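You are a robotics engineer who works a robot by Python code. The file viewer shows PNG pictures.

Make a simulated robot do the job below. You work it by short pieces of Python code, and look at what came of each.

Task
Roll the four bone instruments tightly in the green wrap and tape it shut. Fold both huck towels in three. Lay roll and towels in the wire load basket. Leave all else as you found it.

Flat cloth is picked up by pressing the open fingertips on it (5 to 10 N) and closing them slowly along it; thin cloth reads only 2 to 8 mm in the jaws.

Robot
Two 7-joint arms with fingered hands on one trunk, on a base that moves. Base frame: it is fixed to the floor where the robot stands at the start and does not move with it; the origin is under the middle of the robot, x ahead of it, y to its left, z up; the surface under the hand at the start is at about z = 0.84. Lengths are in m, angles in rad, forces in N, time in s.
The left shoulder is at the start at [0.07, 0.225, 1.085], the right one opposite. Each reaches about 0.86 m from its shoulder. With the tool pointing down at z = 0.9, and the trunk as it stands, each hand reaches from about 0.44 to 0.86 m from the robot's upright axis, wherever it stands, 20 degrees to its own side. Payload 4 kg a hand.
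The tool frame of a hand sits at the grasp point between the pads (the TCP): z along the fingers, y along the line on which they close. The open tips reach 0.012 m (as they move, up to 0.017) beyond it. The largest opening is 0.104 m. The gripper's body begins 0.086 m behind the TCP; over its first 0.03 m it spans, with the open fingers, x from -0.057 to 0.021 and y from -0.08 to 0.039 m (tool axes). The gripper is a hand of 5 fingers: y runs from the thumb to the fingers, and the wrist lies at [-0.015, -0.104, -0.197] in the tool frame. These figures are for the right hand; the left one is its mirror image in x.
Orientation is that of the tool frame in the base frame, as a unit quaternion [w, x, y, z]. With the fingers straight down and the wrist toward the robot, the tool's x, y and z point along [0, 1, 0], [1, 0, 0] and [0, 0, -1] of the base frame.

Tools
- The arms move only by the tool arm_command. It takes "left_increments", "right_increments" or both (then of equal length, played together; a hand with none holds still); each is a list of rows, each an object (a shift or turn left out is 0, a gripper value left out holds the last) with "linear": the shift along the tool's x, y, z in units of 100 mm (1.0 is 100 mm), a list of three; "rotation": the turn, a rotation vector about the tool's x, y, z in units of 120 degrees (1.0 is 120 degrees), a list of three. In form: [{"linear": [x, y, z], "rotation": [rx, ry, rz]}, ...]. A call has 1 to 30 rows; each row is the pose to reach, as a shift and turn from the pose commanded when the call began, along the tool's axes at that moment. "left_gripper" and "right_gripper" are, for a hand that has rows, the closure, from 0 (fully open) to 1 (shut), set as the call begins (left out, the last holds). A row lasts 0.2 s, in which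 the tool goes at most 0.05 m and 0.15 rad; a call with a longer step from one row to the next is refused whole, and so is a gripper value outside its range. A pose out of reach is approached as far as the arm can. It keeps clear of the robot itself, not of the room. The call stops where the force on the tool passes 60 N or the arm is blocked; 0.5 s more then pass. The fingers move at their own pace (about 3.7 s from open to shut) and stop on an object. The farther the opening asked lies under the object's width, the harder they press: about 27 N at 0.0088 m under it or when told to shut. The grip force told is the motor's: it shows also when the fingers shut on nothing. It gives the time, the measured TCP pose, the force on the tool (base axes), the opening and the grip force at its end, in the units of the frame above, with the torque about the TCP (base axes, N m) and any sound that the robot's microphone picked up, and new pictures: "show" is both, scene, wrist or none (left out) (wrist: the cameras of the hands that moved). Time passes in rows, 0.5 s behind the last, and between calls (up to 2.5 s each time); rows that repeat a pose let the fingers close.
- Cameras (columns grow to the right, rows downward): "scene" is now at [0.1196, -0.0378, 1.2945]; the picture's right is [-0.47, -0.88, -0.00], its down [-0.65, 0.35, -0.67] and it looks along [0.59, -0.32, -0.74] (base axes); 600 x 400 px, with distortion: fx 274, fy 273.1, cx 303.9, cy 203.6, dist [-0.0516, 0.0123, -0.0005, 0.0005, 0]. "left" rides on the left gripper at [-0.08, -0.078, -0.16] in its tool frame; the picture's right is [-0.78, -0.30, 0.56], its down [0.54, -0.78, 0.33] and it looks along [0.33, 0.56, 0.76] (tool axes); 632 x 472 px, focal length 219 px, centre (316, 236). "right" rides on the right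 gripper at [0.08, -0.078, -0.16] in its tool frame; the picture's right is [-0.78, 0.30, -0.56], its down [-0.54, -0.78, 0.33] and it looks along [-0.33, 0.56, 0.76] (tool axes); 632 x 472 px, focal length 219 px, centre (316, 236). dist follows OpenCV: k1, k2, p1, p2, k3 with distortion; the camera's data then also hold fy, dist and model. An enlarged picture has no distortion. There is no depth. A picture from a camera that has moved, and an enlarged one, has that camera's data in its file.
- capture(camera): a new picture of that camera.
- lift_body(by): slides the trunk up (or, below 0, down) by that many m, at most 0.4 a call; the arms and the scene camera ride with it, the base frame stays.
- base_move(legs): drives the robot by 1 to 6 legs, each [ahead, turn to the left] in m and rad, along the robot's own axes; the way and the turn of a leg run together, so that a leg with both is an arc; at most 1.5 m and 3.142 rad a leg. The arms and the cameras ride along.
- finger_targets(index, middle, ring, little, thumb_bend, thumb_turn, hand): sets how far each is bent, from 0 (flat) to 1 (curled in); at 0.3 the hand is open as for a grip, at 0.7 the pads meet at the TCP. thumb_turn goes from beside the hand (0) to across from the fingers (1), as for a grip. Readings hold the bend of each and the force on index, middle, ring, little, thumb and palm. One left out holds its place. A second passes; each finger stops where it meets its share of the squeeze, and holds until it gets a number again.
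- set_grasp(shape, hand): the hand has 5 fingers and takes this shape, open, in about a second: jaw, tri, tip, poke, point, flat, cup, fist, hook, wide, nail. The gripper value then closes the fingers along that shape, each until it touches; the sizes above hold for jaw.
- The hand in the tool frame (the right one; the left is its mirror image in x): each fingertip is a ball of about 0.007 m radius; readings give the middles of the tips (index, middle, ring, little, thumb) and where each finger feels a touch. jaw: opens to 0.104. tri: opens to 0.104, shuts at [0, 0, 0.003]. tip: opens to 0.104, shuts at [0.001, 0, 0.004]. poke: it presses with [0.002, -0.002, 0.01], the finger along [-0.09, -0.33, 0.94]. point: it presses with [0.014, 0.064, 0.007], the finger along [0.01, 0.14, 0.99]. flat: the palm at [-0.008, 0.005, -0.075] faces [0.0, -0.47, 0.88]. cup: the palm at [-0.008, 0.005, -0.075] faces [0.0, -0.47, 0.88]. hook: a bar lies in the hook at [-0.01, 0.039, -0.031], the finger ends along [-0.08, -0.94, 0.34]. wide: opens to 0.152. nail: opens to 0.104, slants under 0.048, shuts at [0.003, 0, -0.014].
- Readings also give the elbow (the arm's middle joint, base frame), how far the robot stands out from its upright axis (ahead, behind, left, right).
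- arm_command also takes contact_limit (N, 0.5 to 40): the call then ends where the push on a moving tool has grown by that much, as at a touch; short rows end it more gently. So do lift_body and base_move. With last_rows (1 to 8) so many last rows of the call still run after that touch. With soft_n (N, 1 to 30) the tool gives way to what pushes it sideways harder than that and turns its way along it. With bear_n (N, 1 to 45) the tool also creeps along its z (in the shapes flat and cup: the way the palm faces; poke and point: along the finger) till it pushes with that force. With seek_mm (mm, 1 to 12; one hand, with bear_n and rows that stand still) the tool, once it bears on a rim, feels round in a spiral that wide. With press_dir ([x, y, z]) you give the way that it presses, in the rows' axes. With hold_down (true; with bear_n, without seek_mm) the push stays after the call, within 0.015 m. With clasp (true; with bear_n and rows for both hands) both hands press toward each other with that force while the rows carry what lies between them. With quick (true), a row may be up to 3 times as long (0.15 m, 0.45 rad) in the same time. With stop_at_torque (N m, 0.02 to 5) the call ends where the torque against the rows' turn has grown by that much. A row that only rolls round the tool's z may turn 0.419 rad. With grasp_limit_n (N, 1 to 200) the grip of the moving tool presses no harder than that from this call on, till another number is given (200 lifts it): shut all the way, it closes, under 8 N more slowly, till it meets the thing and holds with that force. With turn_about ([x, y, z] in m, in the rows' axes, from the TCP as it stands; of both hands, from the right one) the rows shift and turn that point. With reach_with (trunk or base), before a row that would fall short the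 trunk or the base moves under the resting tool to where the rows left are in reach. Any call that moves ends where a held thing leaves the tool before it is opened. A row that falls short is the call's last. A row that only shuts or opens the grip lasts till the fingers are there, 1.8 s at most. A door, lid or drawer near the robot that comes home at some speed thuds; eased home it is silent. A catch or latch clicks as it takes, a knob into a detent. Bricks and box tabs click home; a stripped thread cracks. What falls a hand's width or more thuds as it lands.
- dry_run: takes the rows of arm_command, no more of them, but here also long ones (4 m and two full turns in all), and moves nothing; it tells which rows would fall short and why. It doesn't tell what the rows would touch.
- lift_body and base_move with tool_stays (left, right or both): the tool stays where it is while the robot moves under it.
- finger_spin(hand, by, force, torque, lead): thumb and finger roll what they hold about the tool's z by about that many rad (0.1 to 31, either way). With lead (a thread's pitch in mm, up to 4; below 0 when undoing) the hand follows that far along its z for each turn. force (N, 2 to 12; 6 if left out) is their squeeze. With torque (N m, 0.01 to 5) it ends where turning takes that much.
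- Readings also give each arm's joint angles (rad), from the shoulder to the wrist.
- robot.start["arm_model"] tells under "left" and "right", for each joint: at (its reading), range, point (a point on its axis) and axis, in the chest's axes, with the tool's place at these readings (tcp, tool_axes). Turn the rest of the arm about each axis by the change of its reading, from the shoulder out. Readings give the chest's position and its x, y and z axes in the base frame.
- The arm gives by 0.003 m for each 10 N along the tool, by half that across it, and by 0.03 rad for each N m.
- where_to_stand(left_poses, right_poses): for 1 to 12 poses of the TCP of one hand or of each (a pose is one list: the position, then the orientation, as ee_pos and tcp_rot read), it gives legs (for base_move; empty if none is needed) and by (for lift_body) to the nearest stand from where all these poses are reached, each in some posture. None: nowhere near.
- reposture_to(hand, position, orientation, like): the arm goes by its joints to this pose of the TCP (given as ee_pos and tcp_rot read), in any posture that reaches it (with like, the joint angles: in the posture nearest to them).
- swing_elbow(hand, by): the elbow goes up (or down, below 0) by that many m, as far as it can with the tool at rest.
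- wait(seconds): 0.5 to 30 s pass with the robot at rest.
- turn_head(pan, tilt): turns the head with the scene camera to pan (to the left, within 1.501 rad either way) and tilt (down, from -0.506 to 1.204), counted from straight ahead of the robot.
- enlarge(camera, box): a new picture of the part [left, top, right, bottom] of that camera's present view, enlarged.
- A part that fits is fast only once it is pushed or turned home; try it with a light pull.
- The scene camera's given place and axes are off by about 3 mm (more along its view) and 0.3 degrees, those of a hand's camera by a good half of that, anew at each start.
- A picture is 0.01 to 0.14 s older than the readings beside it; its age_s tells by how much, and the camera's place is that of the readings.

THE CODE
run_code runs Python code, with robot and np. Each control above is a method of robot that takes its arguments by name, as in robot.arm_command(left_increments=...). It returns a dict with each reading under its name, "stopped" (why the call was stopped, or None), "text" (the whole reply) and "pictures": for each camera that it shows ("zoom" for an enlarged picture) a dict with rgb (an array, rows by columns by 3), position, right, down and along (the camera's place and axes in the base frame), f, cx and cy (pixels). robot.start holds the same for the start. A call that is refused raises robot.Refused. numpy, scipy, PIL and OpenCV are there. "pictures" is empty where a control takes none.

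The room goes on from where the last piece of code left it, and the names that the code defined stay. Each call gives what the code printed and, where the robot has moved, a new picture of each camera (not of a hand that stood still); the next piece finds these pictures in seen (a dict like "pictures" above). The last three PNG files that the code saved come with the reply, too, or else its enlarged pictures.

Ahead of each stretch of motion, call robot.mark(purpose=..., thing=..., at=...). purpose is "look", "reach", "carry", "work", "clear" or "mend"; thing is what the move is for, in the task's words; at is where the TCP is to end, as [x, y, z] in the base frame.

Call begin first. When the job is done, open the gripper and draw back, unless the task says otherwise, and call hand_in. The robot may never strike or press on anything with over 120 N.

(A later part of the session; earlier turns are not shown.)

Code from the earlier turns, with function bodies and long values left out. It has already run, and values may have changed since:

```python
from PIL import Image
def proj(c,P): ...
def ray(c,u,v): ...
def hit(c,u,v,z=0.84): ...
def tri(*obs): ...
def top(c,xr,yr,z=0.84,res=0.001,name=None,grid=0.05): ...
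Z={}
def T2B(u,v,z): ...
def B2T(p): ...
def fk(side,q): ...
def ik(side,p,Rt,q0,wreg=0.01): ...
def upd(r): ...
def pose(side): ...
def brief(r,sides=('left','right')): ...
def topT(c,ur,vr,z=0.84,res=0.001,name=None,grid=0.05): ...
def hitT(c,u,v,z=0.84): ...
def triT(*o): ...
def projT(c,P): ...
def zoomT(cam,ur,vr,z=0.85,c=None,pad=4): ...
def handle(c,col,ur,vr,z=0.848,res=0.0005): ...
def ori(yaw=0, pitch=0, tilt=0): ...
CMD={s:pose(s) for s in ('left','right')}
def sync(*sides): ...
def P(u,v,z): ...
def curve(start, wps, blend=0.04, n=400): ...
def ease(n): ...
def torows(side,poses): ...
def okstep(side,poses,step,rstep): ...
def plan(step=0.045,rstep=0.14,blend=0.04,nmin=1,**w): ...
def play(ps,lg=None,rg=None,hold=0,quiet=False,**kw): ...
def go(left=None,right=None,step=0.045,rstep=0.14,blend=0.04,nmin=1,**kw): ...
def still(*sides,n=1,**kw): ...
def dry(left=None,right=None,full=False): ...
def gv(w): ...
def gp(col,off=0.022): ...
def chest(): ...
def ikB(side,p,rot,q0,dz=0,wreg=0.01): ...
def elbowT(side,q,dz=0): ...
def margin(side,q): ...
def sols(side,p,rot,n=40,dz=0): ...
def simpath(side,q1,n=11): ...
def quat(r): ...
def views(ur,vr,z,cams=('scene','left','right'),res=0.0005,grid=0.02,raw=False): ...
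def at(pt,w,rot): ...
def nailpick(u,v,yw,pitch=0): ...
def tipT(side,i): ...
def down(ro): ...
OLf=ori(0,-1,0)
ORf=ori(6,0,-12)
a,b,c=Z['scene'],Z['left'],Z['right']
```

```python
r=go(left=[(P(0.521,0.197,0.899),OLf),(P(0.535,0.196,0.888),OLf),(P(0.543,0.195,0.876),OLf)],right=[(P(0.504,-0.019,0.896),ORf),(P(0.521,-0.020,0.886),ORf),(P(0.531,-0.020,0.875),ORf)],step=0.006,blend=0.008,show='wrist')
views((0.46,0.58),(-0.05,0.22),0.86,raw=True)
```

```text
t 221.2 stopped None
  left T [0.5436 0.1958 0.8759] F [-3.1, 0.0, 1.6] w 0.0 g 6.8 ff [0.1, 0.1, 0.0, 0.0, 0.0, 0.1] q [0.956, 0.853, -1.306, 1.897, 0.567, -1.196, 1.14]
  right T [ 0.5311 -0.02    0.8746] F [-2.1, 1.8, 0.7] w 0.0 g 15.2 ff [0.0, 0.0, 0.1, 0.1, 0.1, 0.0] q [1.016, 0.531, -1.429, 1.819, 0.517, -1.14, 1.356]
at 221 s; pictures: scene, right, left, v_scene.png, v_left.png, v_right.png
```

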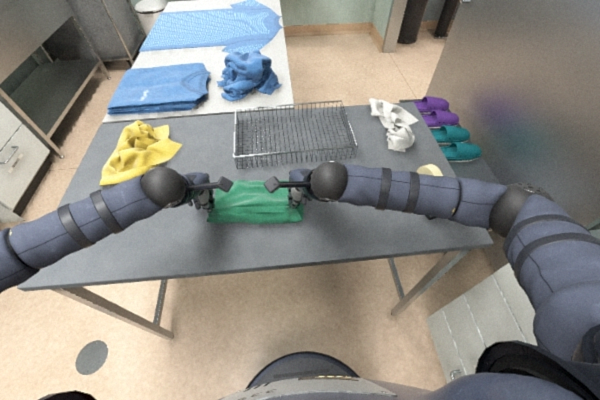

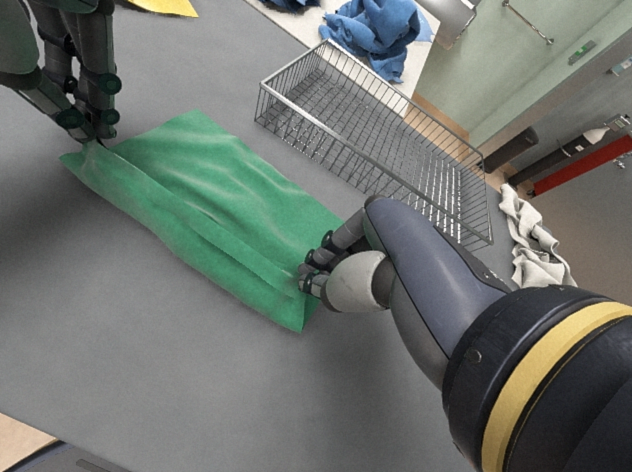

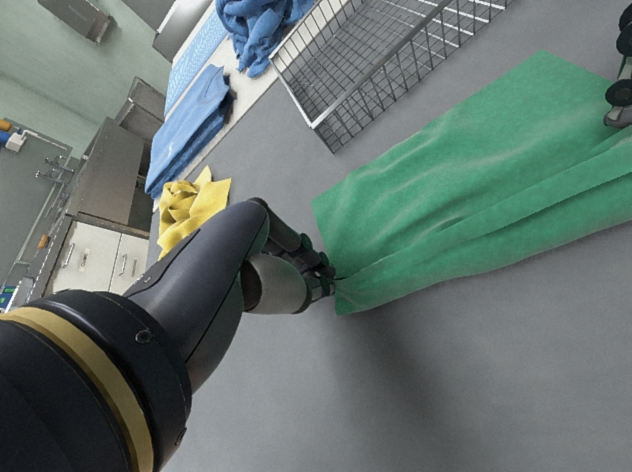

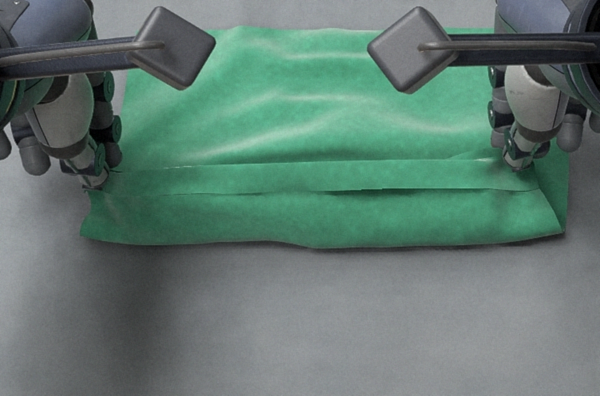

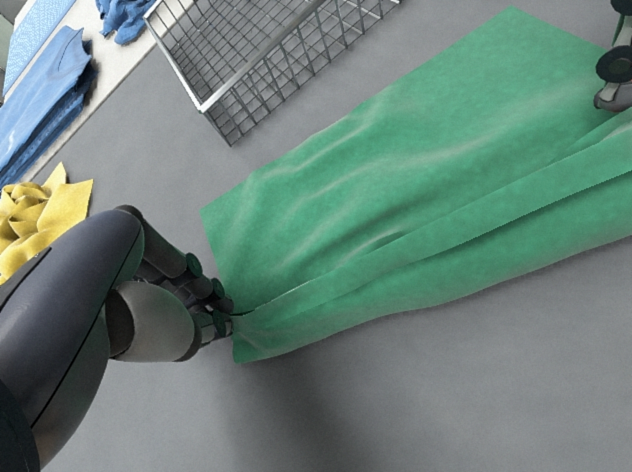

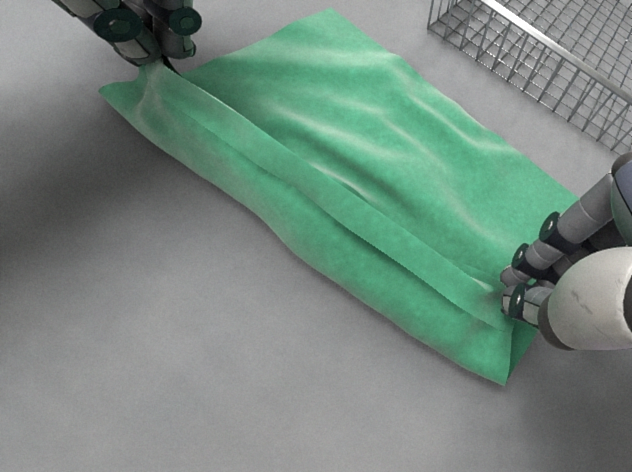

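```python
a,b,c=Z['scene'],Z['left'],Z['right']
print('fold L',triT((a,81,235),(b,236,363),(c,98,91)),'fold R',triT((a,565,235),(c,506,386)),'step',triT((a,312,248),(c,285,247),(b,440,306)))
views((0.46,0.68),(-0.08,0.23),0.85,res=0.0005)
```

```text
fold L (array([0.5131, 0.2016, 0.8542]), array([0.004 , 0.0017, 0.0026])) fold R (array([ 0.4958, -0.0435,  0.8351]), array([0.0005, 0.0005])) step (array([0.4946, 0.0875, 0.851 ]), array([0.0043, 0.0043, 0.0004]))
at 221 s; pictures: v_scene.png, v_left.png, v_right.png
```

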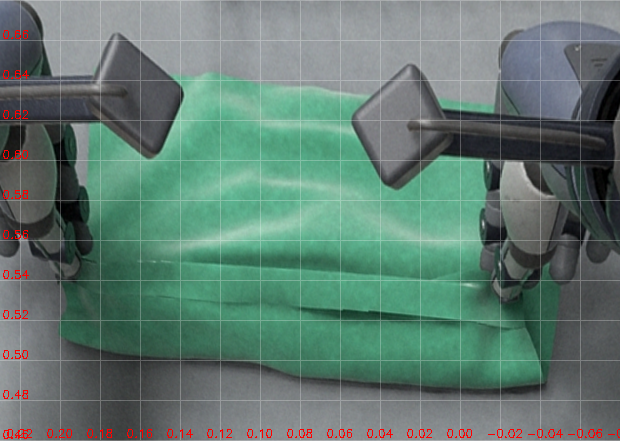

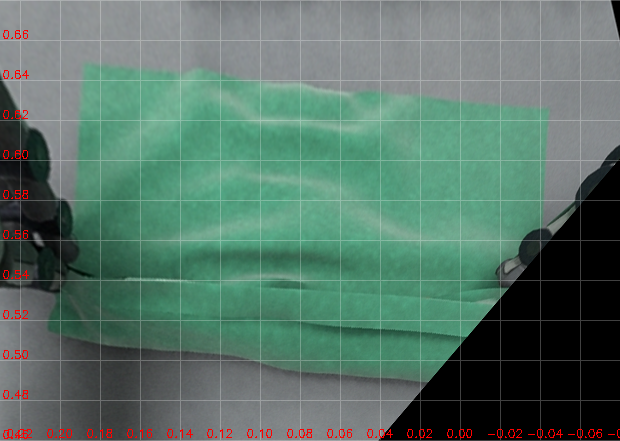

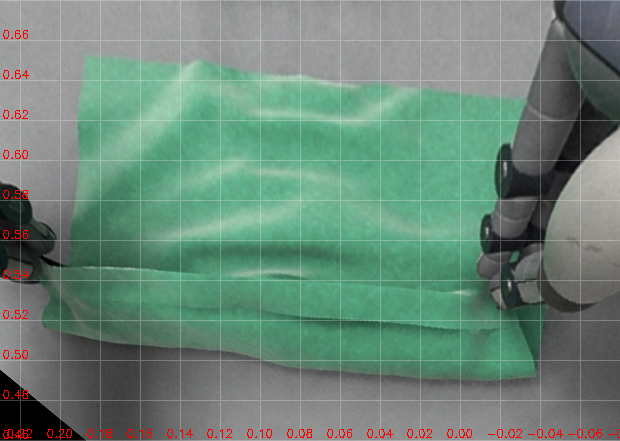

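```python
r=go(left=[(P(0.546,0.194,0.868),OLf)],right=[(P(0.535,-0.019,0.867),ORf)],step=0.004,quiet=True)
robot.mark(purpose='clear',thing='green wrap flap',at=list(P(0.55,0.2,0.905)))
r=still('left','right',n=1,lg=gv(0.02),rg=gv(0.02))
OLg=ori(-45,0,0); ORg=ori(36,0,0)
r=go(left=[(P(0.549,0.198,0.90),OLf),(P(0.60,0.19,0.91),ori(-30,0,0))],right=[(P(0.538,-0.023,0.90),ORf),(P(0.58,-0.035,0.91),ori(25,0,-3))],step=0.015,blend=0.015,lg=gv(0.034),rg=gv(0.034),show='wrist')
views((0.46,0.68),(-0.08,0.23),0.85,raw=True)
```

```text
t 223.2 stopped None
  left T [0.5459 0.1948 0.8679] F [-2.9, 0.7, 1.8] w 0.0204 g 0.0 ff [0.0, 0.0, 0.0, 0.0, 0.1, 0.1] q [0.946, 0.843, -1.309, 1.874, 0.553, -1.18, 1.14]
  right T [ 0.5349 -0.0184  0.8667] F [0.1, 1.9, 1.0] w 0.02 g 0.0 ff [0.1, 0.0, 0.0, 0.0, 0.0, 0.1] q [1.023, 0.522, -1.452, 1.789, 0.511, -1.114, 1.367]
t 226.6 stopped None
  left T [0.6002 0.19   0.9098] F [-1.6, 1.5, 0.3] w 0.0344 g 0.1 ff [0.1, 0.0, 0.1, 0.0, 0.0, 0.0] q [1.114, 0.838, -1.321, 1.641, 1.063, -0.881, 0.335]
  right T [ 0.5802 -0.0346  0.9093] F [-2.9, 2.1, -0.3] w 0.0328 g 0.0 ff [0.0, 0.0, 0.0, 0.0, 0.0, 0.0] q [1.215, 0.52, -1.489, 1.653, 0.824, -0.998, 0.853]
at 227 s; pictures: scene, right, left, v_scene.png, v_left.png, v_right.png
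```

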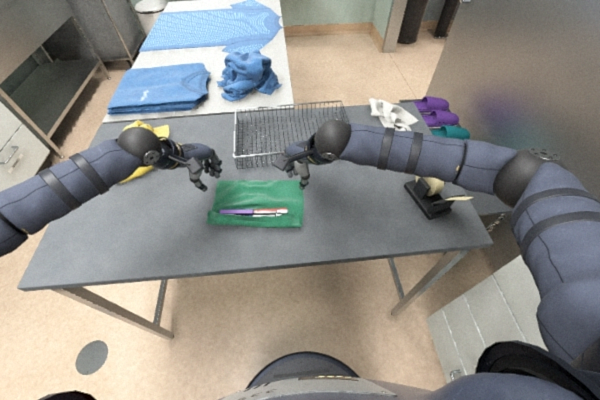

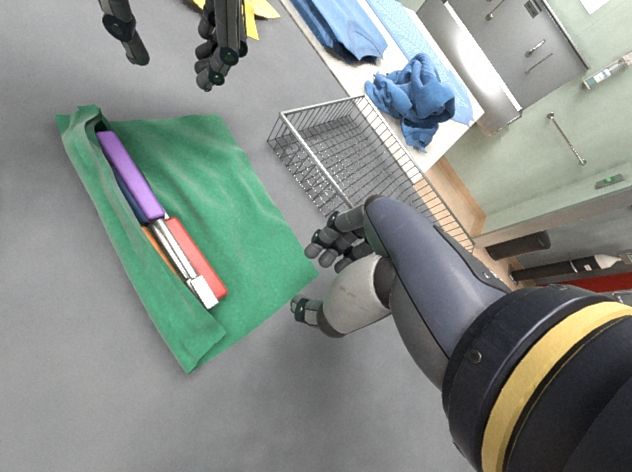

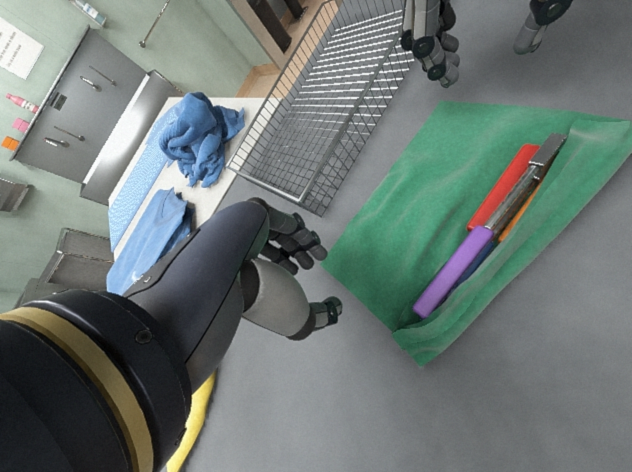

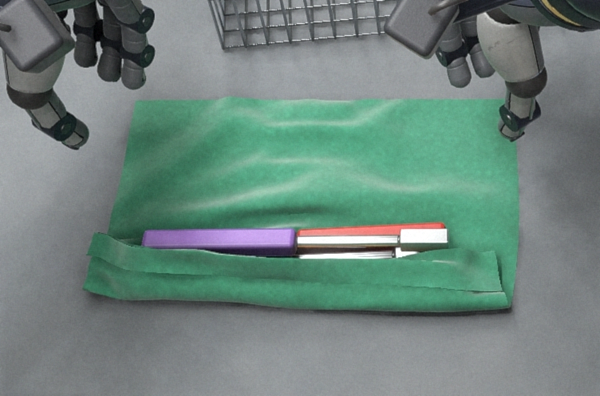

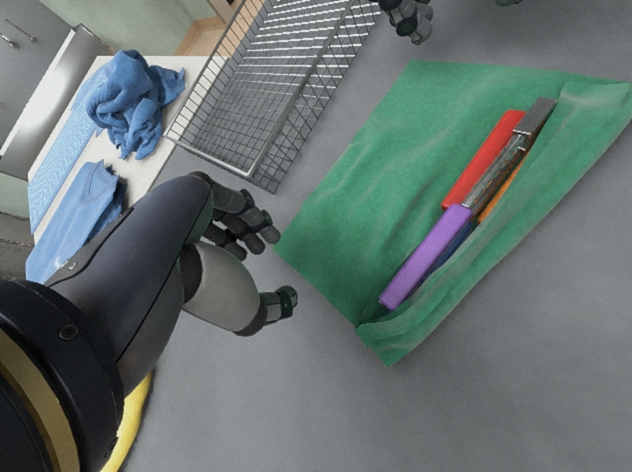

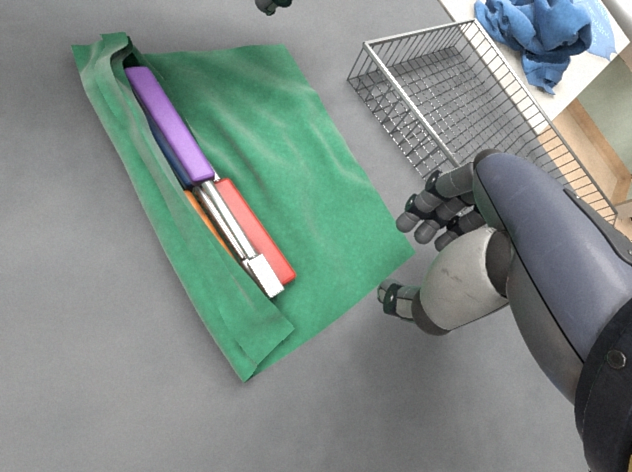

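```python
a,b,c=Z['scene'],Z['left'],Z['right']
print('ridge R',triT((a,495,251),(c,293,325)),'edge R',triT((a,500,291),(c,254,368)),'fold R',triT((a,511,309),(c,247,380)))
print('ridge L',triT((a,94,233),(c,124,33),(b,360,328)),'edge L',triT((a,88,255),(c,101,35)),'fold L',triT((a,84,291),(c,72,47),(b,391,366)))
print('purple',triT((a,145,236),(b,387,300),(c,137,70)),triT((a,447,235),(b,550,100),(c,277,292)))
views((0.47,0.56),(-0.06,0.09),0.86,raw=True,cams=('scene','right'))
z=zoomT('left',(0.47,0.56),(0.08,0.22),0.86); Image.fromarray(z['rgb']).save('v_left.png')
```

```text
ridge R (array([ 0.5149, -0.0306,  0.841 ]), array([0.0032, 0.0032])) edge R (array([ 0.4825, -0.0323,  0.8494]), array([0.0015, 0.0015])) fold R (array([ 0.4762, -0.0372,  0.8388]), array([0.0022, 0.0022]))
ridge L (array([0.5356, 0.1944, 0.8687]), array([0.0028, 0.0029, 0.0009])) edge L (array([0.5246, 0.1978, 0.8644]), array([0.0034, 0.0034])) fold L (array([0.5098, 0.2044, 0.8502]), array([0.0044, 0.0034, 0.0016]))
purple (array([0.5296, 0.1664, 0.8687]), array([0.0032, 0.0014, 0.0019])) (array([ 0.5148, -0.0038,  0.8613]), array([0.0029, 0.0022, 0.0024]))
at 227 s; pictures: v_scene.png, v_right.png, v_left.png
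```

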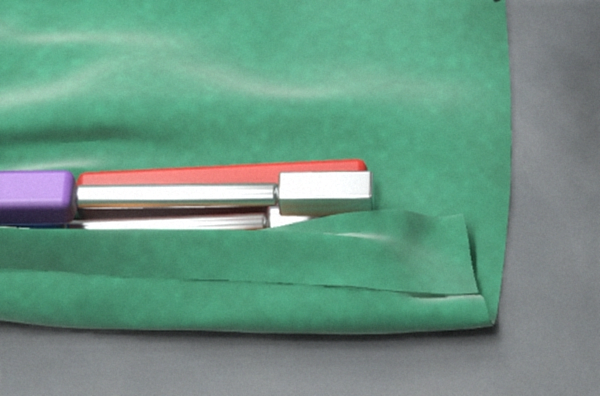

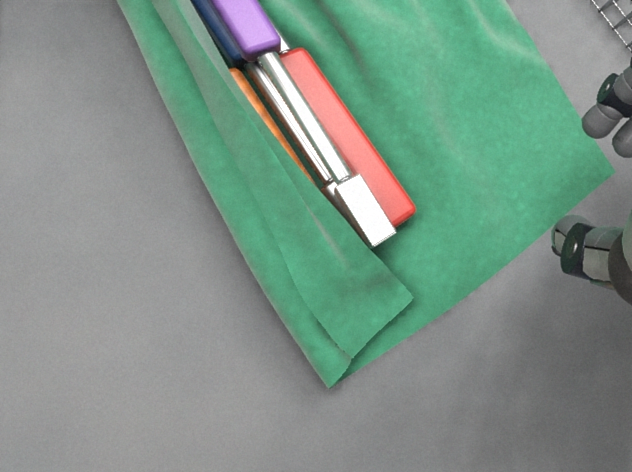

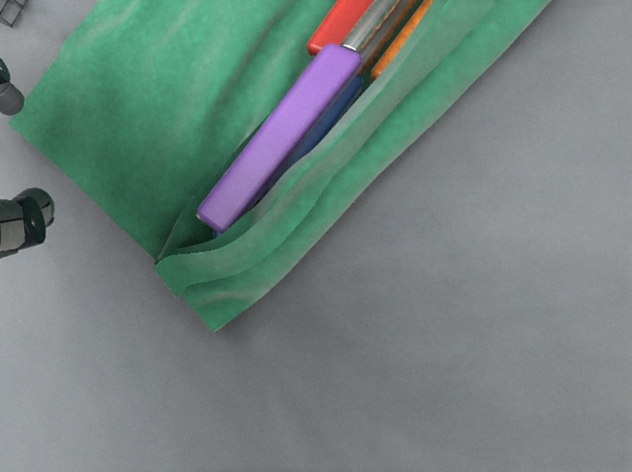

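```python
OLg=ori(-50,1,0); ORg=ori(40,1,0)
def oriL(yaw,pitch=0,tilt=0): return ori(yaw,pitch,tilt)
robot.mark(purpose='reach',thing='far corners of the green wrap',at=list(P(0.622,0.170,0.853)))
r=go(left=[(P(0.621,0.172,0.885),OLg),(P(0.621,0.171,0.858),OLg)],right=[(P(0.604,-0.023,0.885),ORg),(P(0.604,-0.022,0.858),ORg)],step=0.012,blend=0.012,show='wrist')
print([tipT('left',i).round(4) for i in (0,1,2,4)],[tipT('right',i).round(4) for i in (0,1,2,4)])
views((0.56,0.68),(-0.08,0.23),0.845,raw=True)
```

```text
t 229.2 stopped None
  left T [0.6216 0.1713 0.8574] F [-1.5, -0.1, 2.0] w 0.0344 g 0.0 ff [0.1, 0.0, 0.0, 0.0, 0.1, 0.0] q [1.073, 0.703, -1.332, 1.333, 1.454, -0.766, -0.367]
  right T [ 0.6036 -0.0211  0.8572] F [-1.8, -0.3, 1.4] w 0.0328 g 0.0 ff [0.0, 0.1, 0.0, 0.0, 0.0, 0.0] q [1.173, 0.442, -1.538, 1.419, 0.97, -0.759, 0.436]
[array([0.6325, 0.1489, 0.8535]), array([0.6455, 0.1602, 0.8541]), array([0.6586, 0.1692, 0.8578]), array([0.6057, 0.1906, 0.853 ])] [array([ 0.6181, -0.0006,  0.8536]), array([ 0.6292, -0.014 ,  0.8534]), array([ 0.6404, -0.0258,  0.8563]), array([ 0.585 , -0.0372,  0.8538])]
at 229 s; pictures: scene, right, left, v_scene.png, v_left.png, v_right.png
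```

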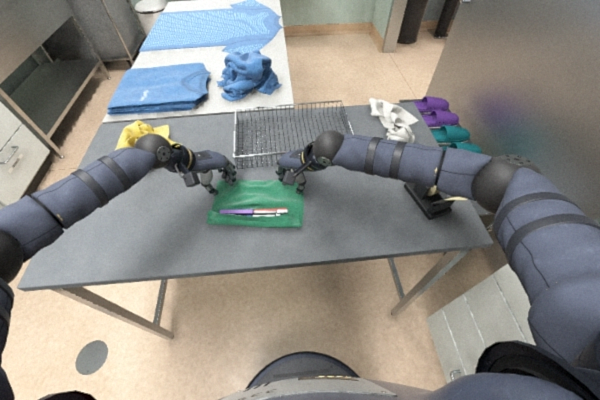

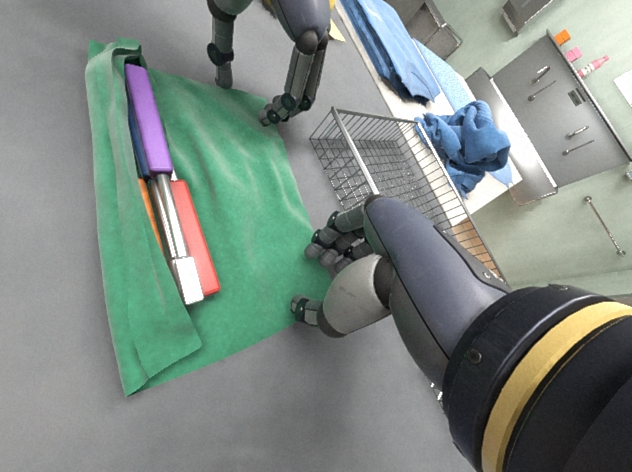

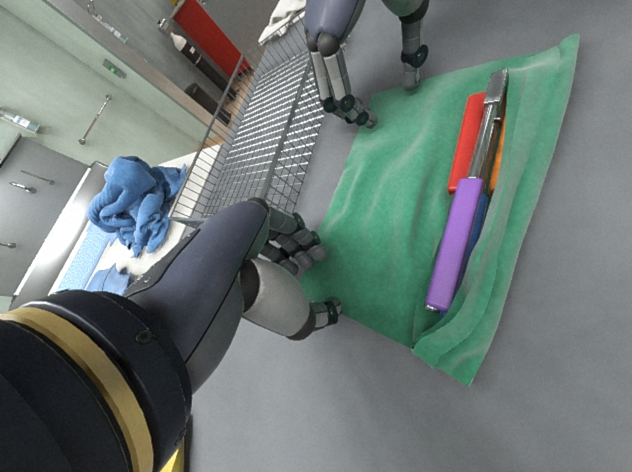

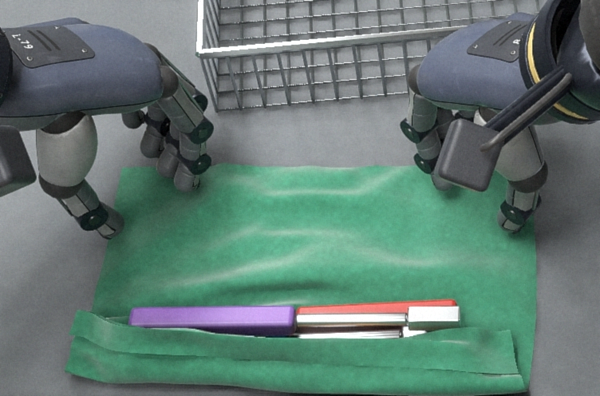

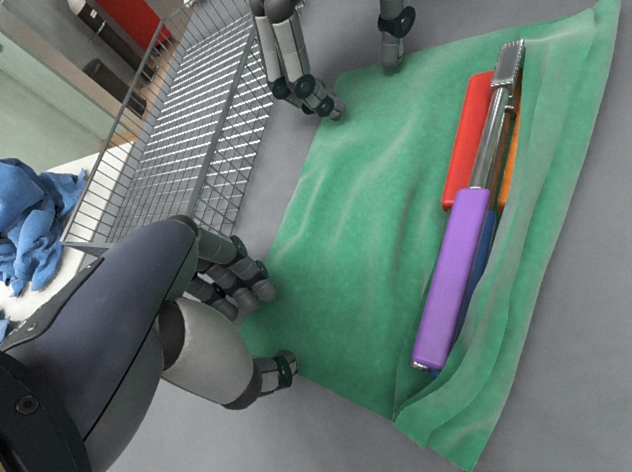

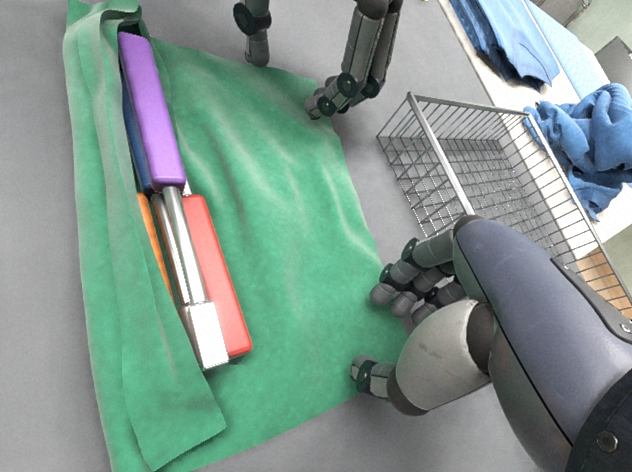

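```python
print(pose('left'), pose('right'))
views((0.42,0.70),(-0.10,0.25),0.845,raw=True)
```

```text
(array([0.6448, 0.0023, 0.8574]), Rotation.from_matrix(array([[ 0.9066,  0.4219,  0.0026],
                            [ 0.4219, -0.9065, -0.0117],
                            [-0.0026,  0.0117, -0.9999]]))) (array([ 0.577 , -0.1786,  0.8572]), Rotation.from_matrix(array([[-0.4212,  0.9069,  0.0103],
                            [ 0.9069,  0.4211,  0.0124],
                            [ 0.0069,  0.0146, -0.9999]])))
at 229 s; pictures: v_scene.png, v_left.png, v_right.png
```

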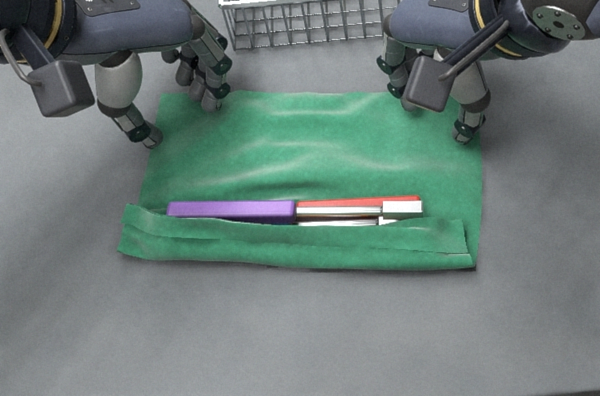

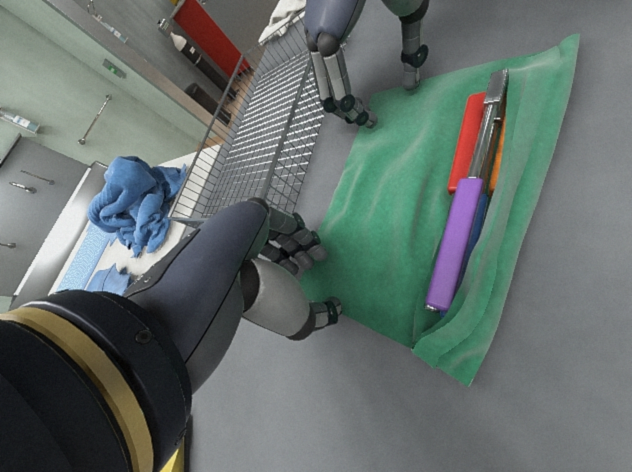

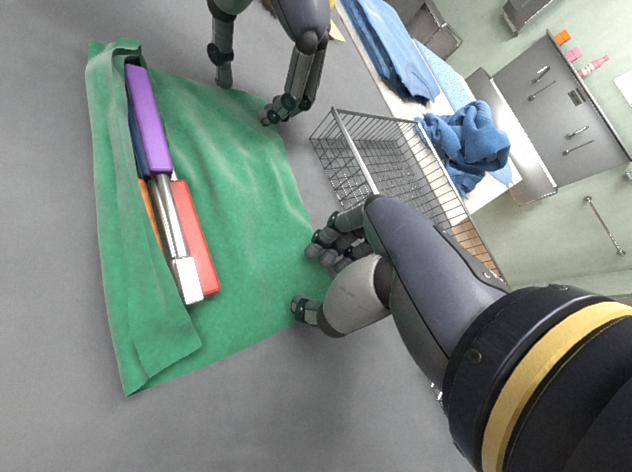

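```python
robot.mark(purpose="reach", thing="far corners of the green wrap", at=[float(x) for x in P(0.6216,0.1713,0.852)])
r=still('left','right',n=4,bear_n=8.5)
print(B2T(pose('left')[0]),B2T(pose('right')[0]))
for s in ('left','right'):
    print(s,[np.round(tipT(s,i),4) for i in range(5)])
print(CMD)
print(np.round(B2T(P(0.6,0.1,0.85)),3))
```

```text
t 230.2 stopped None
  left T [0.621  0.1714 0.8526] F [-1.5, 0.8, 8.0] w 0.0352 g 0.0 ff [0.0, 0.0, 0.0, 0.0, 1.2, 0.1] q [1.065, 0.698, -1.33, 1.319, 1.454, -0.757, -0.379]
  right T [ 0.6034 -0.0209  0.8528] F [-0.9, -1.1, 5.7] w 0.0332 g 0.1 ff [0.1, 0.1, 0.0, 0.0, 0.0, 0.1] q [1.162, 0.435, -1.539, 1.405, 0.967, -0.749, 0.431]
[0.621  0.1714 0.8526] [ 0.6034 -0.0209  0.8528]
left [array([0.6319, 0.149 , 0.8487]), array([0.6448, 0.1603, 0.8494]), array([0.6579, 0.1694, 0.8532]), array([0.6704, 0.1789, 0.8648]), array([0.6051, 0.1907, 0.8481])]
right [array([ 0.6179, -0.0005,  0.8493]), array([ 0.6289, -0.0139,  0.849 ]), array([ 0.6402, -0.0256,  0.852 ]), array([ 0.651 , -0.0368,  0.8652]), array([ 0.5854, -0.0378,  0.8495])]
{'left': (array([0.6442, 0.0026, 0.8526]), Rotation.from_matrix(array([[ 0.9066,  0.4219,  0.0069],
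                            [ 0.422 , -0.9065, -0.0128],
                            [ 0.0009,  0.0145, -0.9999]]))), 'right': (array([ 0.5768, -0.1784,  0.8528]), Rotation.from_matrix(array([[-0.4212,  0.9069,  0.0131],
                            [ 0.9069,  0.4211,  0.013 ],
                            [ 0.0063,  0.0173, -0.9998]])))}
[0.6  0.1  0.85]
at 230 s; pictures: scene, right, left
```

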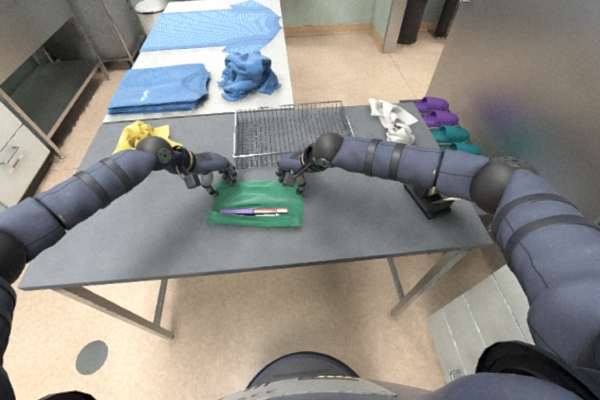

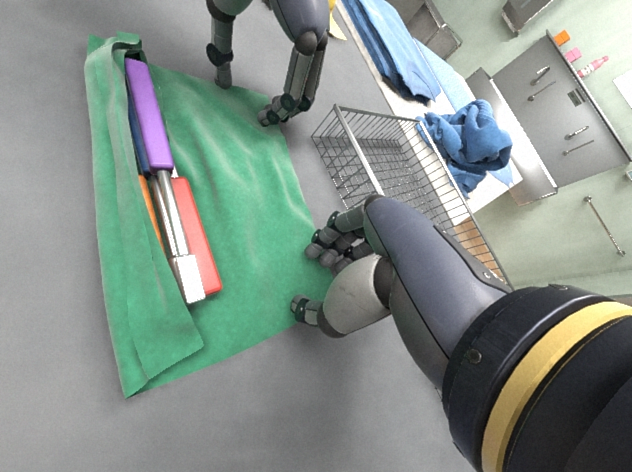

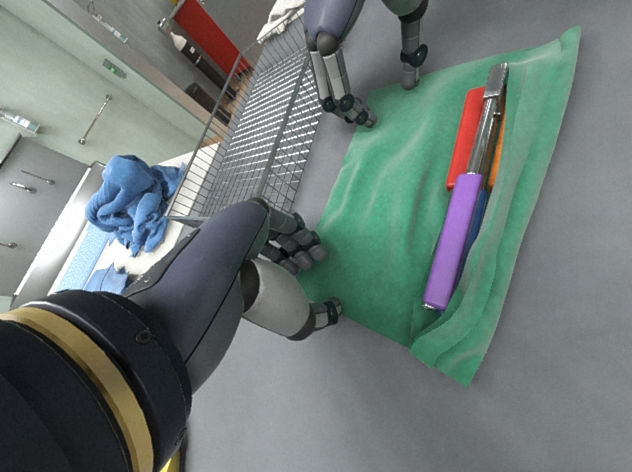

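```python
views((0.56,0.68),(-0.07,0.22),0.843,raw=True)
```

```text
at 230 s; pictures: v_scene.png, v_left.png, v_right.png
```

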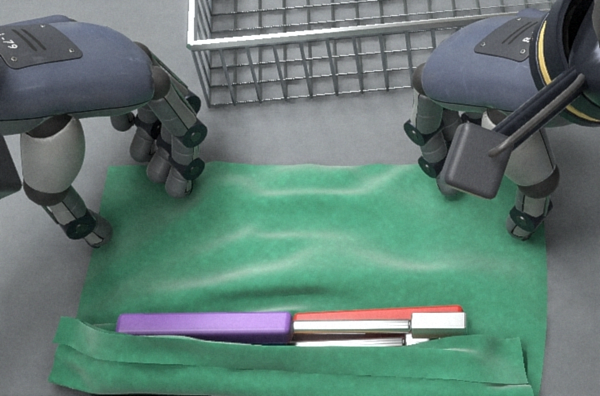

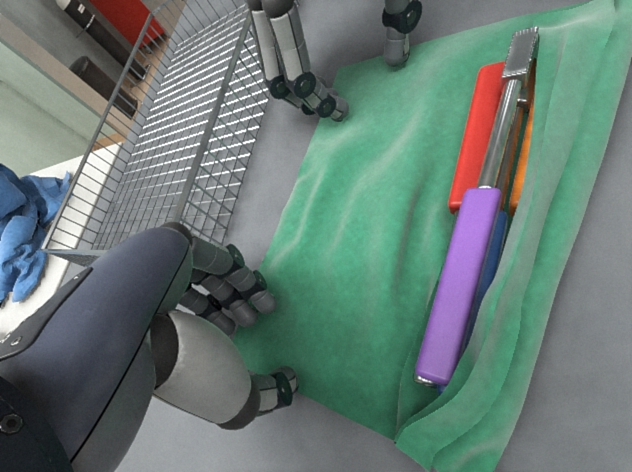

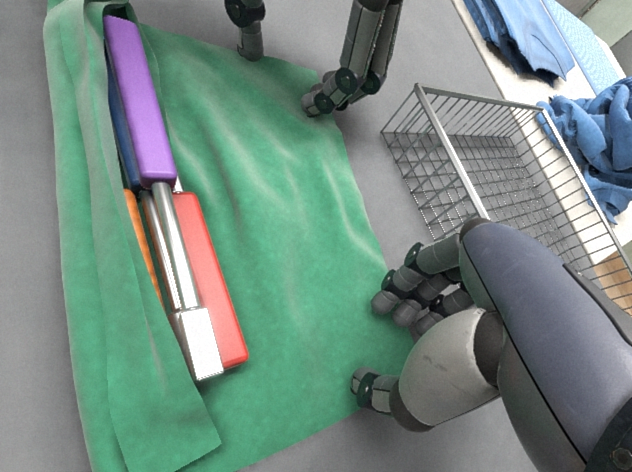

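```python
robot.mark(purpose="work", thing="pinch the far corners of the green wrap", at=[float(x) for x in P(0.62,0.161,0.8526)])
pl,rl=CMD['left']; pr,rr_=CMD['right']
def rows_shift(side,dT,n,nmove):
    p,R_=CMD[side]
    d=P(*dT)-P(0,0,0)
    dl=R_.inv().apply(d)
    return [{"linear":[float(x) for x in dl*10*min(1,(i+1)/nmove)]} for i in range(n)]
r=upd(robot.arm_command(left_increments=rows_shift('left',(-0.003,-0.011,0),12,7),right_increments=rows_shift('right',(-0.001,0.011,0),12,7),left_gripper=1,right_gripper=1,grasp_limit_n=7,bear_n=8.5))
sync()
try: brief(r)
except Exception as e: print(r['text'])
views((0.46,0.68),(-0.07,0.22),0.843,raw=True)
```

```text
t 232.8 stopped None
  left T [0.6175 0.1597 0.8535] F [-1.5, 3.3, 8.1] w 0.0 g 7.0 ff [0.0, 0.0, 0.0, 0.0, 1.7, 0.0] q [1.065, 0.688, -1.337, 1.344, 1.417, -0.754, -0.33]
  right T [ 0.6027 -0.0099  0.853 ] F [-5.4, -1.3, 8.6] w 0.0 g 7.3 ff [0.0, 0.0, 0.1, 0.2, 1.4, 0.0] q [1.164, 0.405, -1.538, 1.393, 0.946, -0.766, 0.45]
at 233 s; pictures: scene, right, left, v_scene.png, v_left.png, v_right.png
```

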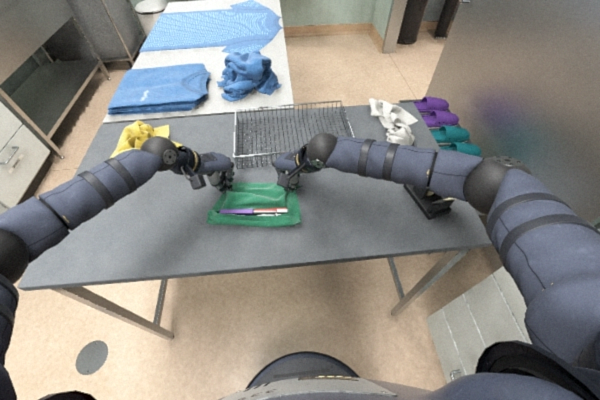

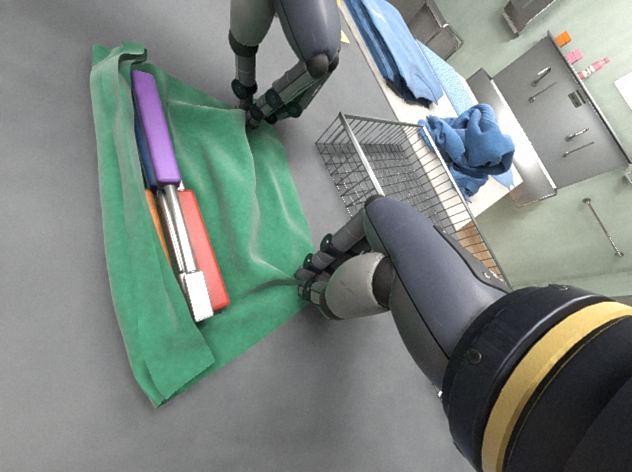

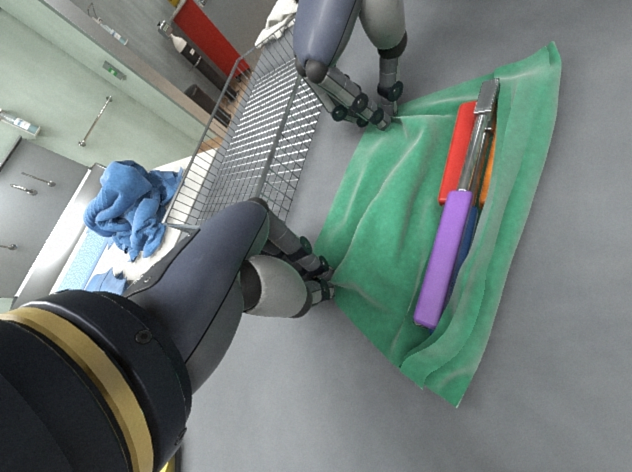

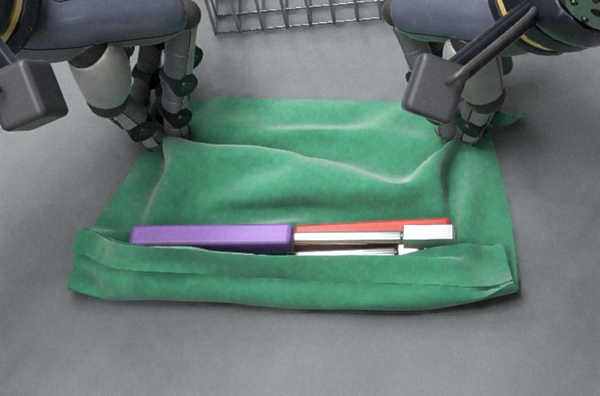

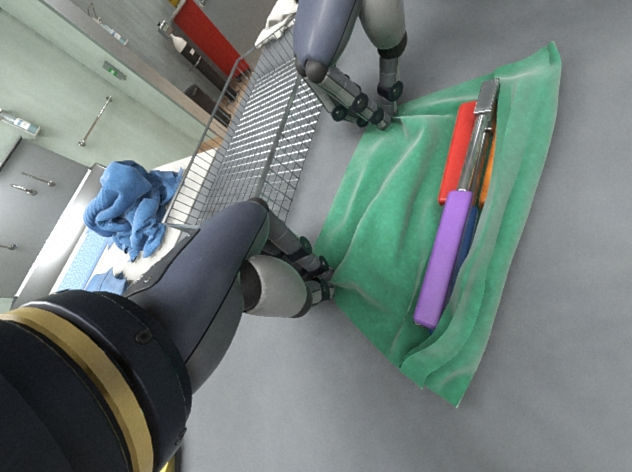

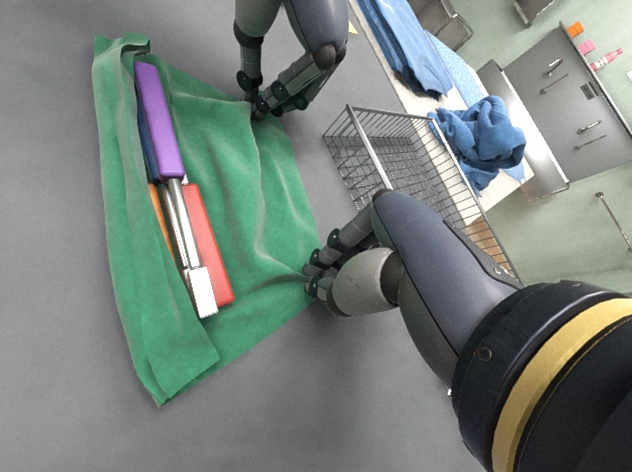

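```python
views((0.46,0.68),(-0.07,0.22),0.852,raw=False)
```

```text
at 233 s; pictures: v_scene.png, v_left.png, v_right.png
```

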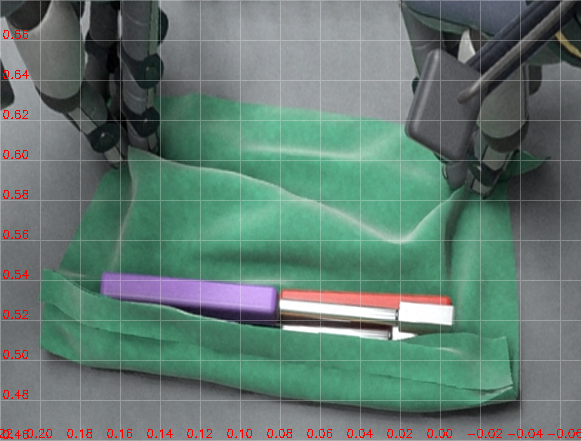

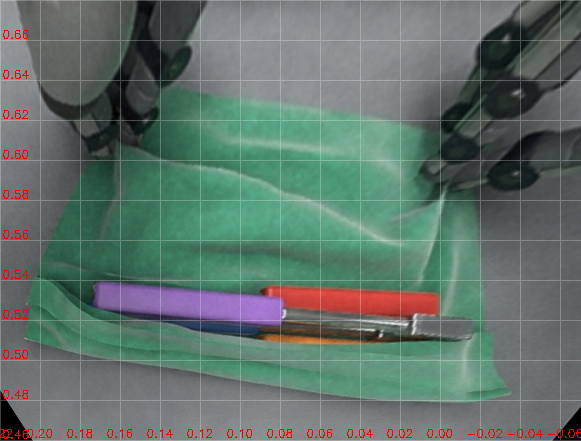

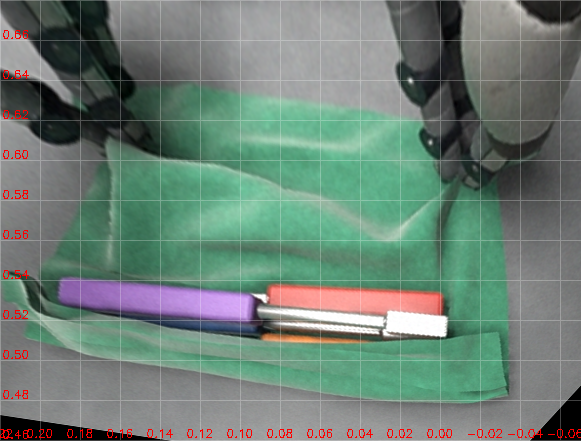

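```python
from scipy.spatial.transform import Rotation as Rot
VAX=P(0,1,0)-P(0,0,0); UAX=P(1,0,0)-P(0,0,0)
def pv(R0,deg):  # pitch about the table's v axis (fingers forward +)
    return Rot.from_rotvec(-np.radians(deg)*VAX)*R0
OLg=CMD['left'][1]; ORg=CMD['right'][1]
wl=[(P(0.606,0.159,0.885),pv(OLg,10)),(P(0.575,0.160,0.910),pv(OLg,22)),(P(0.545,0.161,0.918),pv(OLg,32))]
wr=[(P(0.592,-0.009,0.883),pv(ORg,10)),(P(0.563,-0.008,0.907),pv(ORg,22)),(P(0.535,-0.007,0.914),pv(ORg,32))]
wl2=wl+[(P(0.50,0.163,0.89),pv(OLg,45)),(P(0.49,0.163,0.86),pv(OLg,45))]
wr2=wr+[(P(0.485,-0.005,0.89),pv(ORg,45)),(P(0.475,-0.005,0.86),pv(ORg,45))]
print(dry(wl2,wr2))
```

```text
8 rows: every row is in reach
left fingertips at the last pose, as now bent (base frame): [[0.515, 0.024, 0.851], [0.528, 0.033, 0.859], [0.535, 0.042, 0.87], [0.538, 0.051, 0.888], [0.518, 0.037, 0.849]]
right fingertips at the last pose, as now bent (base frame): [[0.458, -0.125, 0.851], [0.462, -0.14, 0.858], [0.464, -0.154, 0.867], [0.46, -0.164, 0.884], [0.453, -0.136, 0.848]]
{'stopped': None, 'text': 'every row is in reach\nleft fingertips at the last pose, as now bent (base frame): [[0.515, 0.024, 0.851], [0.528, 0.033, 0.859], [0.535, 0.042, 0.87], [0.538, 0.051, 0.888], [0.518, 0.037, 0.849]]\nright fingertips at the last pose, as now bent (base frame): [[0.458, -0.125, 0.851], [0.462, -0.14, 0.858], [0.464, -0.154, 0.867], [0.46, -0.164, 0.884], [0.453, -0.136, 0.848]]', 'every row is in reach': '', 'left fingertips at the last pose, as now bent (base frame)': [[0.515, 0.024, 0.851], [0.528, 0.033, 0.859], [0.535, 0.042, 0.87], [0.538, 0.051, 0.888], [0.518, 0.037, 0.849]], 'right fingertips at the last pose, as now bent (base frame)': [[0.458, -0.125, 0.851], [0.462, -0.14, 0.858], [0.464, -0.154, 0.867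], [0.46, -0.164, 0.884], [0.453, -0.136, 0.848]], 'pictures': {}}
at 233 s; pictures: scene
```

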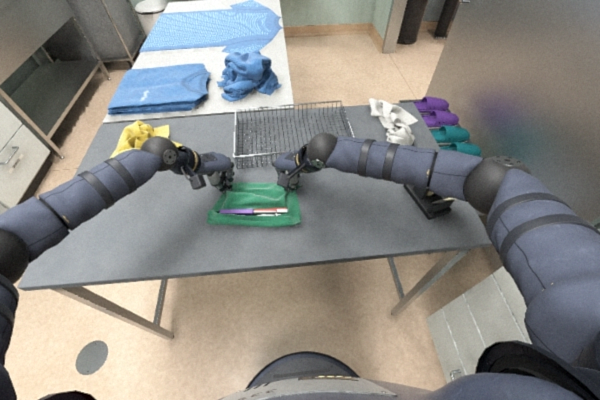

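```python
robot.mark(purpose="work", thing="fold the green wrap over the instruments", at=[float(x) for x in P(0.545,0.161,0.918)])
r=go(left=wl,right=wr,step=0.014,blend=0.02,grasp_limit_n=14)
views((0.46,0.64),(-0.07,0.22),0.87,raw=True)
```

```text
t 235.1 stopped None
  left T [0.5456 0.1618 0.9136] F [-1.0, 0.4, 1.7] w 0.0 g 14.4 ff [0.0, 0.0, 0.1, 0.1, 0.0, 0.1] q [0.648, 0.991, -1.084, 2.025, 0.305, -0.532, 0.346]
  right T [ 0.5351 -0.0079  0.9096] F [-1.8, -0.8, -0.4] w 0.0 g 13.8 ff [0.0, 0.1, 0.0, 0.1, 0.0, 0.0] q [0.901, 0.581, -1.475, 1.979, -0.117, -0.979, 0.922]
at 235 s; pictures: scene, right, left, v_scene.png, v_left.png, v_right.png
```

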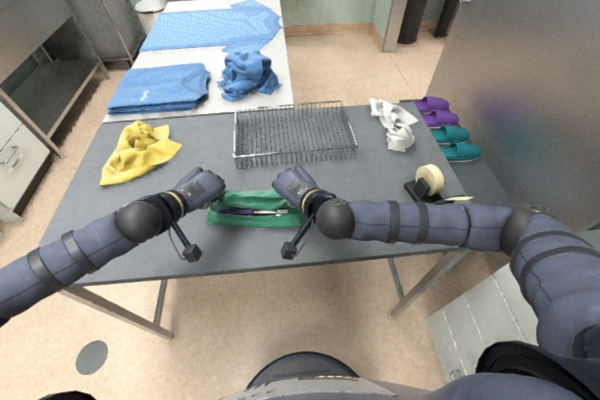

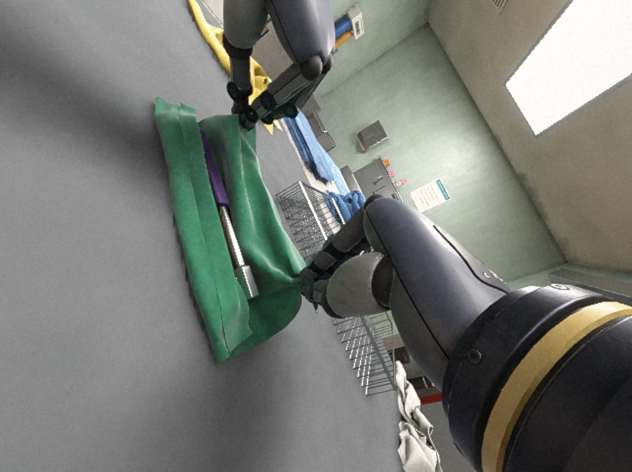

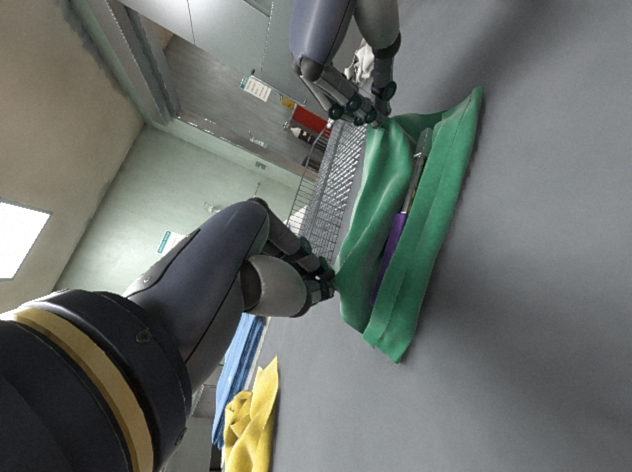

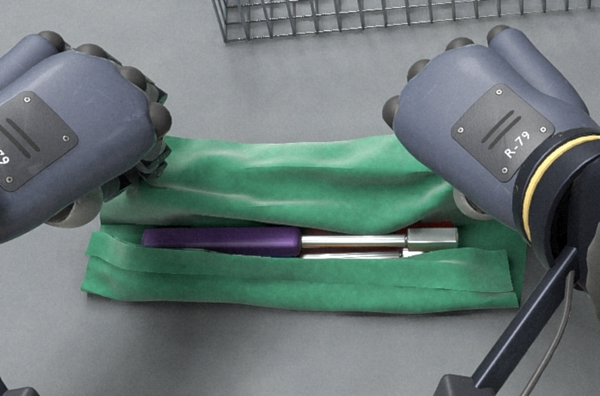

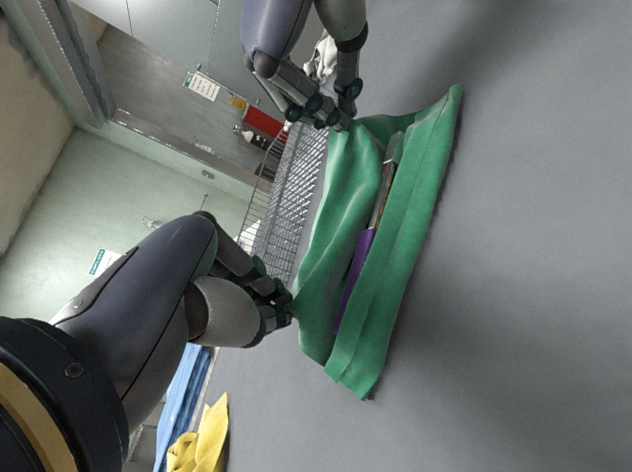

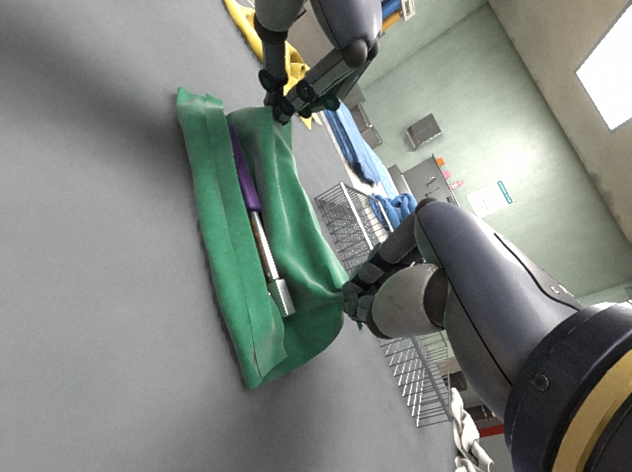

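```python
sync()
robot.mark(purpose="work", thing="fold the green wrap over the instruments", at=[float(x) for x in P(0.488,0.165,0.900)])
wl=[(P(0.520,0.163,0.922),pv(OLg,37)),(P(0.490,0.165,0.905),pv(OLg,43))]
wr=[(P(0.508,-0.009,0.921),pv(ORg,37)),(P(0.476,-0.008,0.904),pv(ORg,43))]
r=go(left=wl,right=wr,step=0.012,blend=0.02)
views((0.44,0.60),(-0.07,0.22),0.87,raw=True)
```

```text
t 237.0 stopped None
  left T [0.49   0.1652 0.9049] F [-2.2, -0.2, 1.4] w 0.0 g 14.0 ff [0.0, 0.0, 0.0, 0.1, 0.1, 0.0] q [0.206, 1.012, -0.84, 2.171, -0.284, -0.466, 0.578]
  right T [ 0.4763 -0.0076  0.9035] F [-0.2, -0.2, 1.7] w 0.0 g 14.0 ff [0.0, 0.1, 0.1, 0.0, 0.1, 0.0] q [0.73, 0.597, -1.553, 2.107, -0.555, -1.112, 1.0]
at 237 s; pictures: scene, right, left, v_scene.png, v_left.png, v_right.png
```

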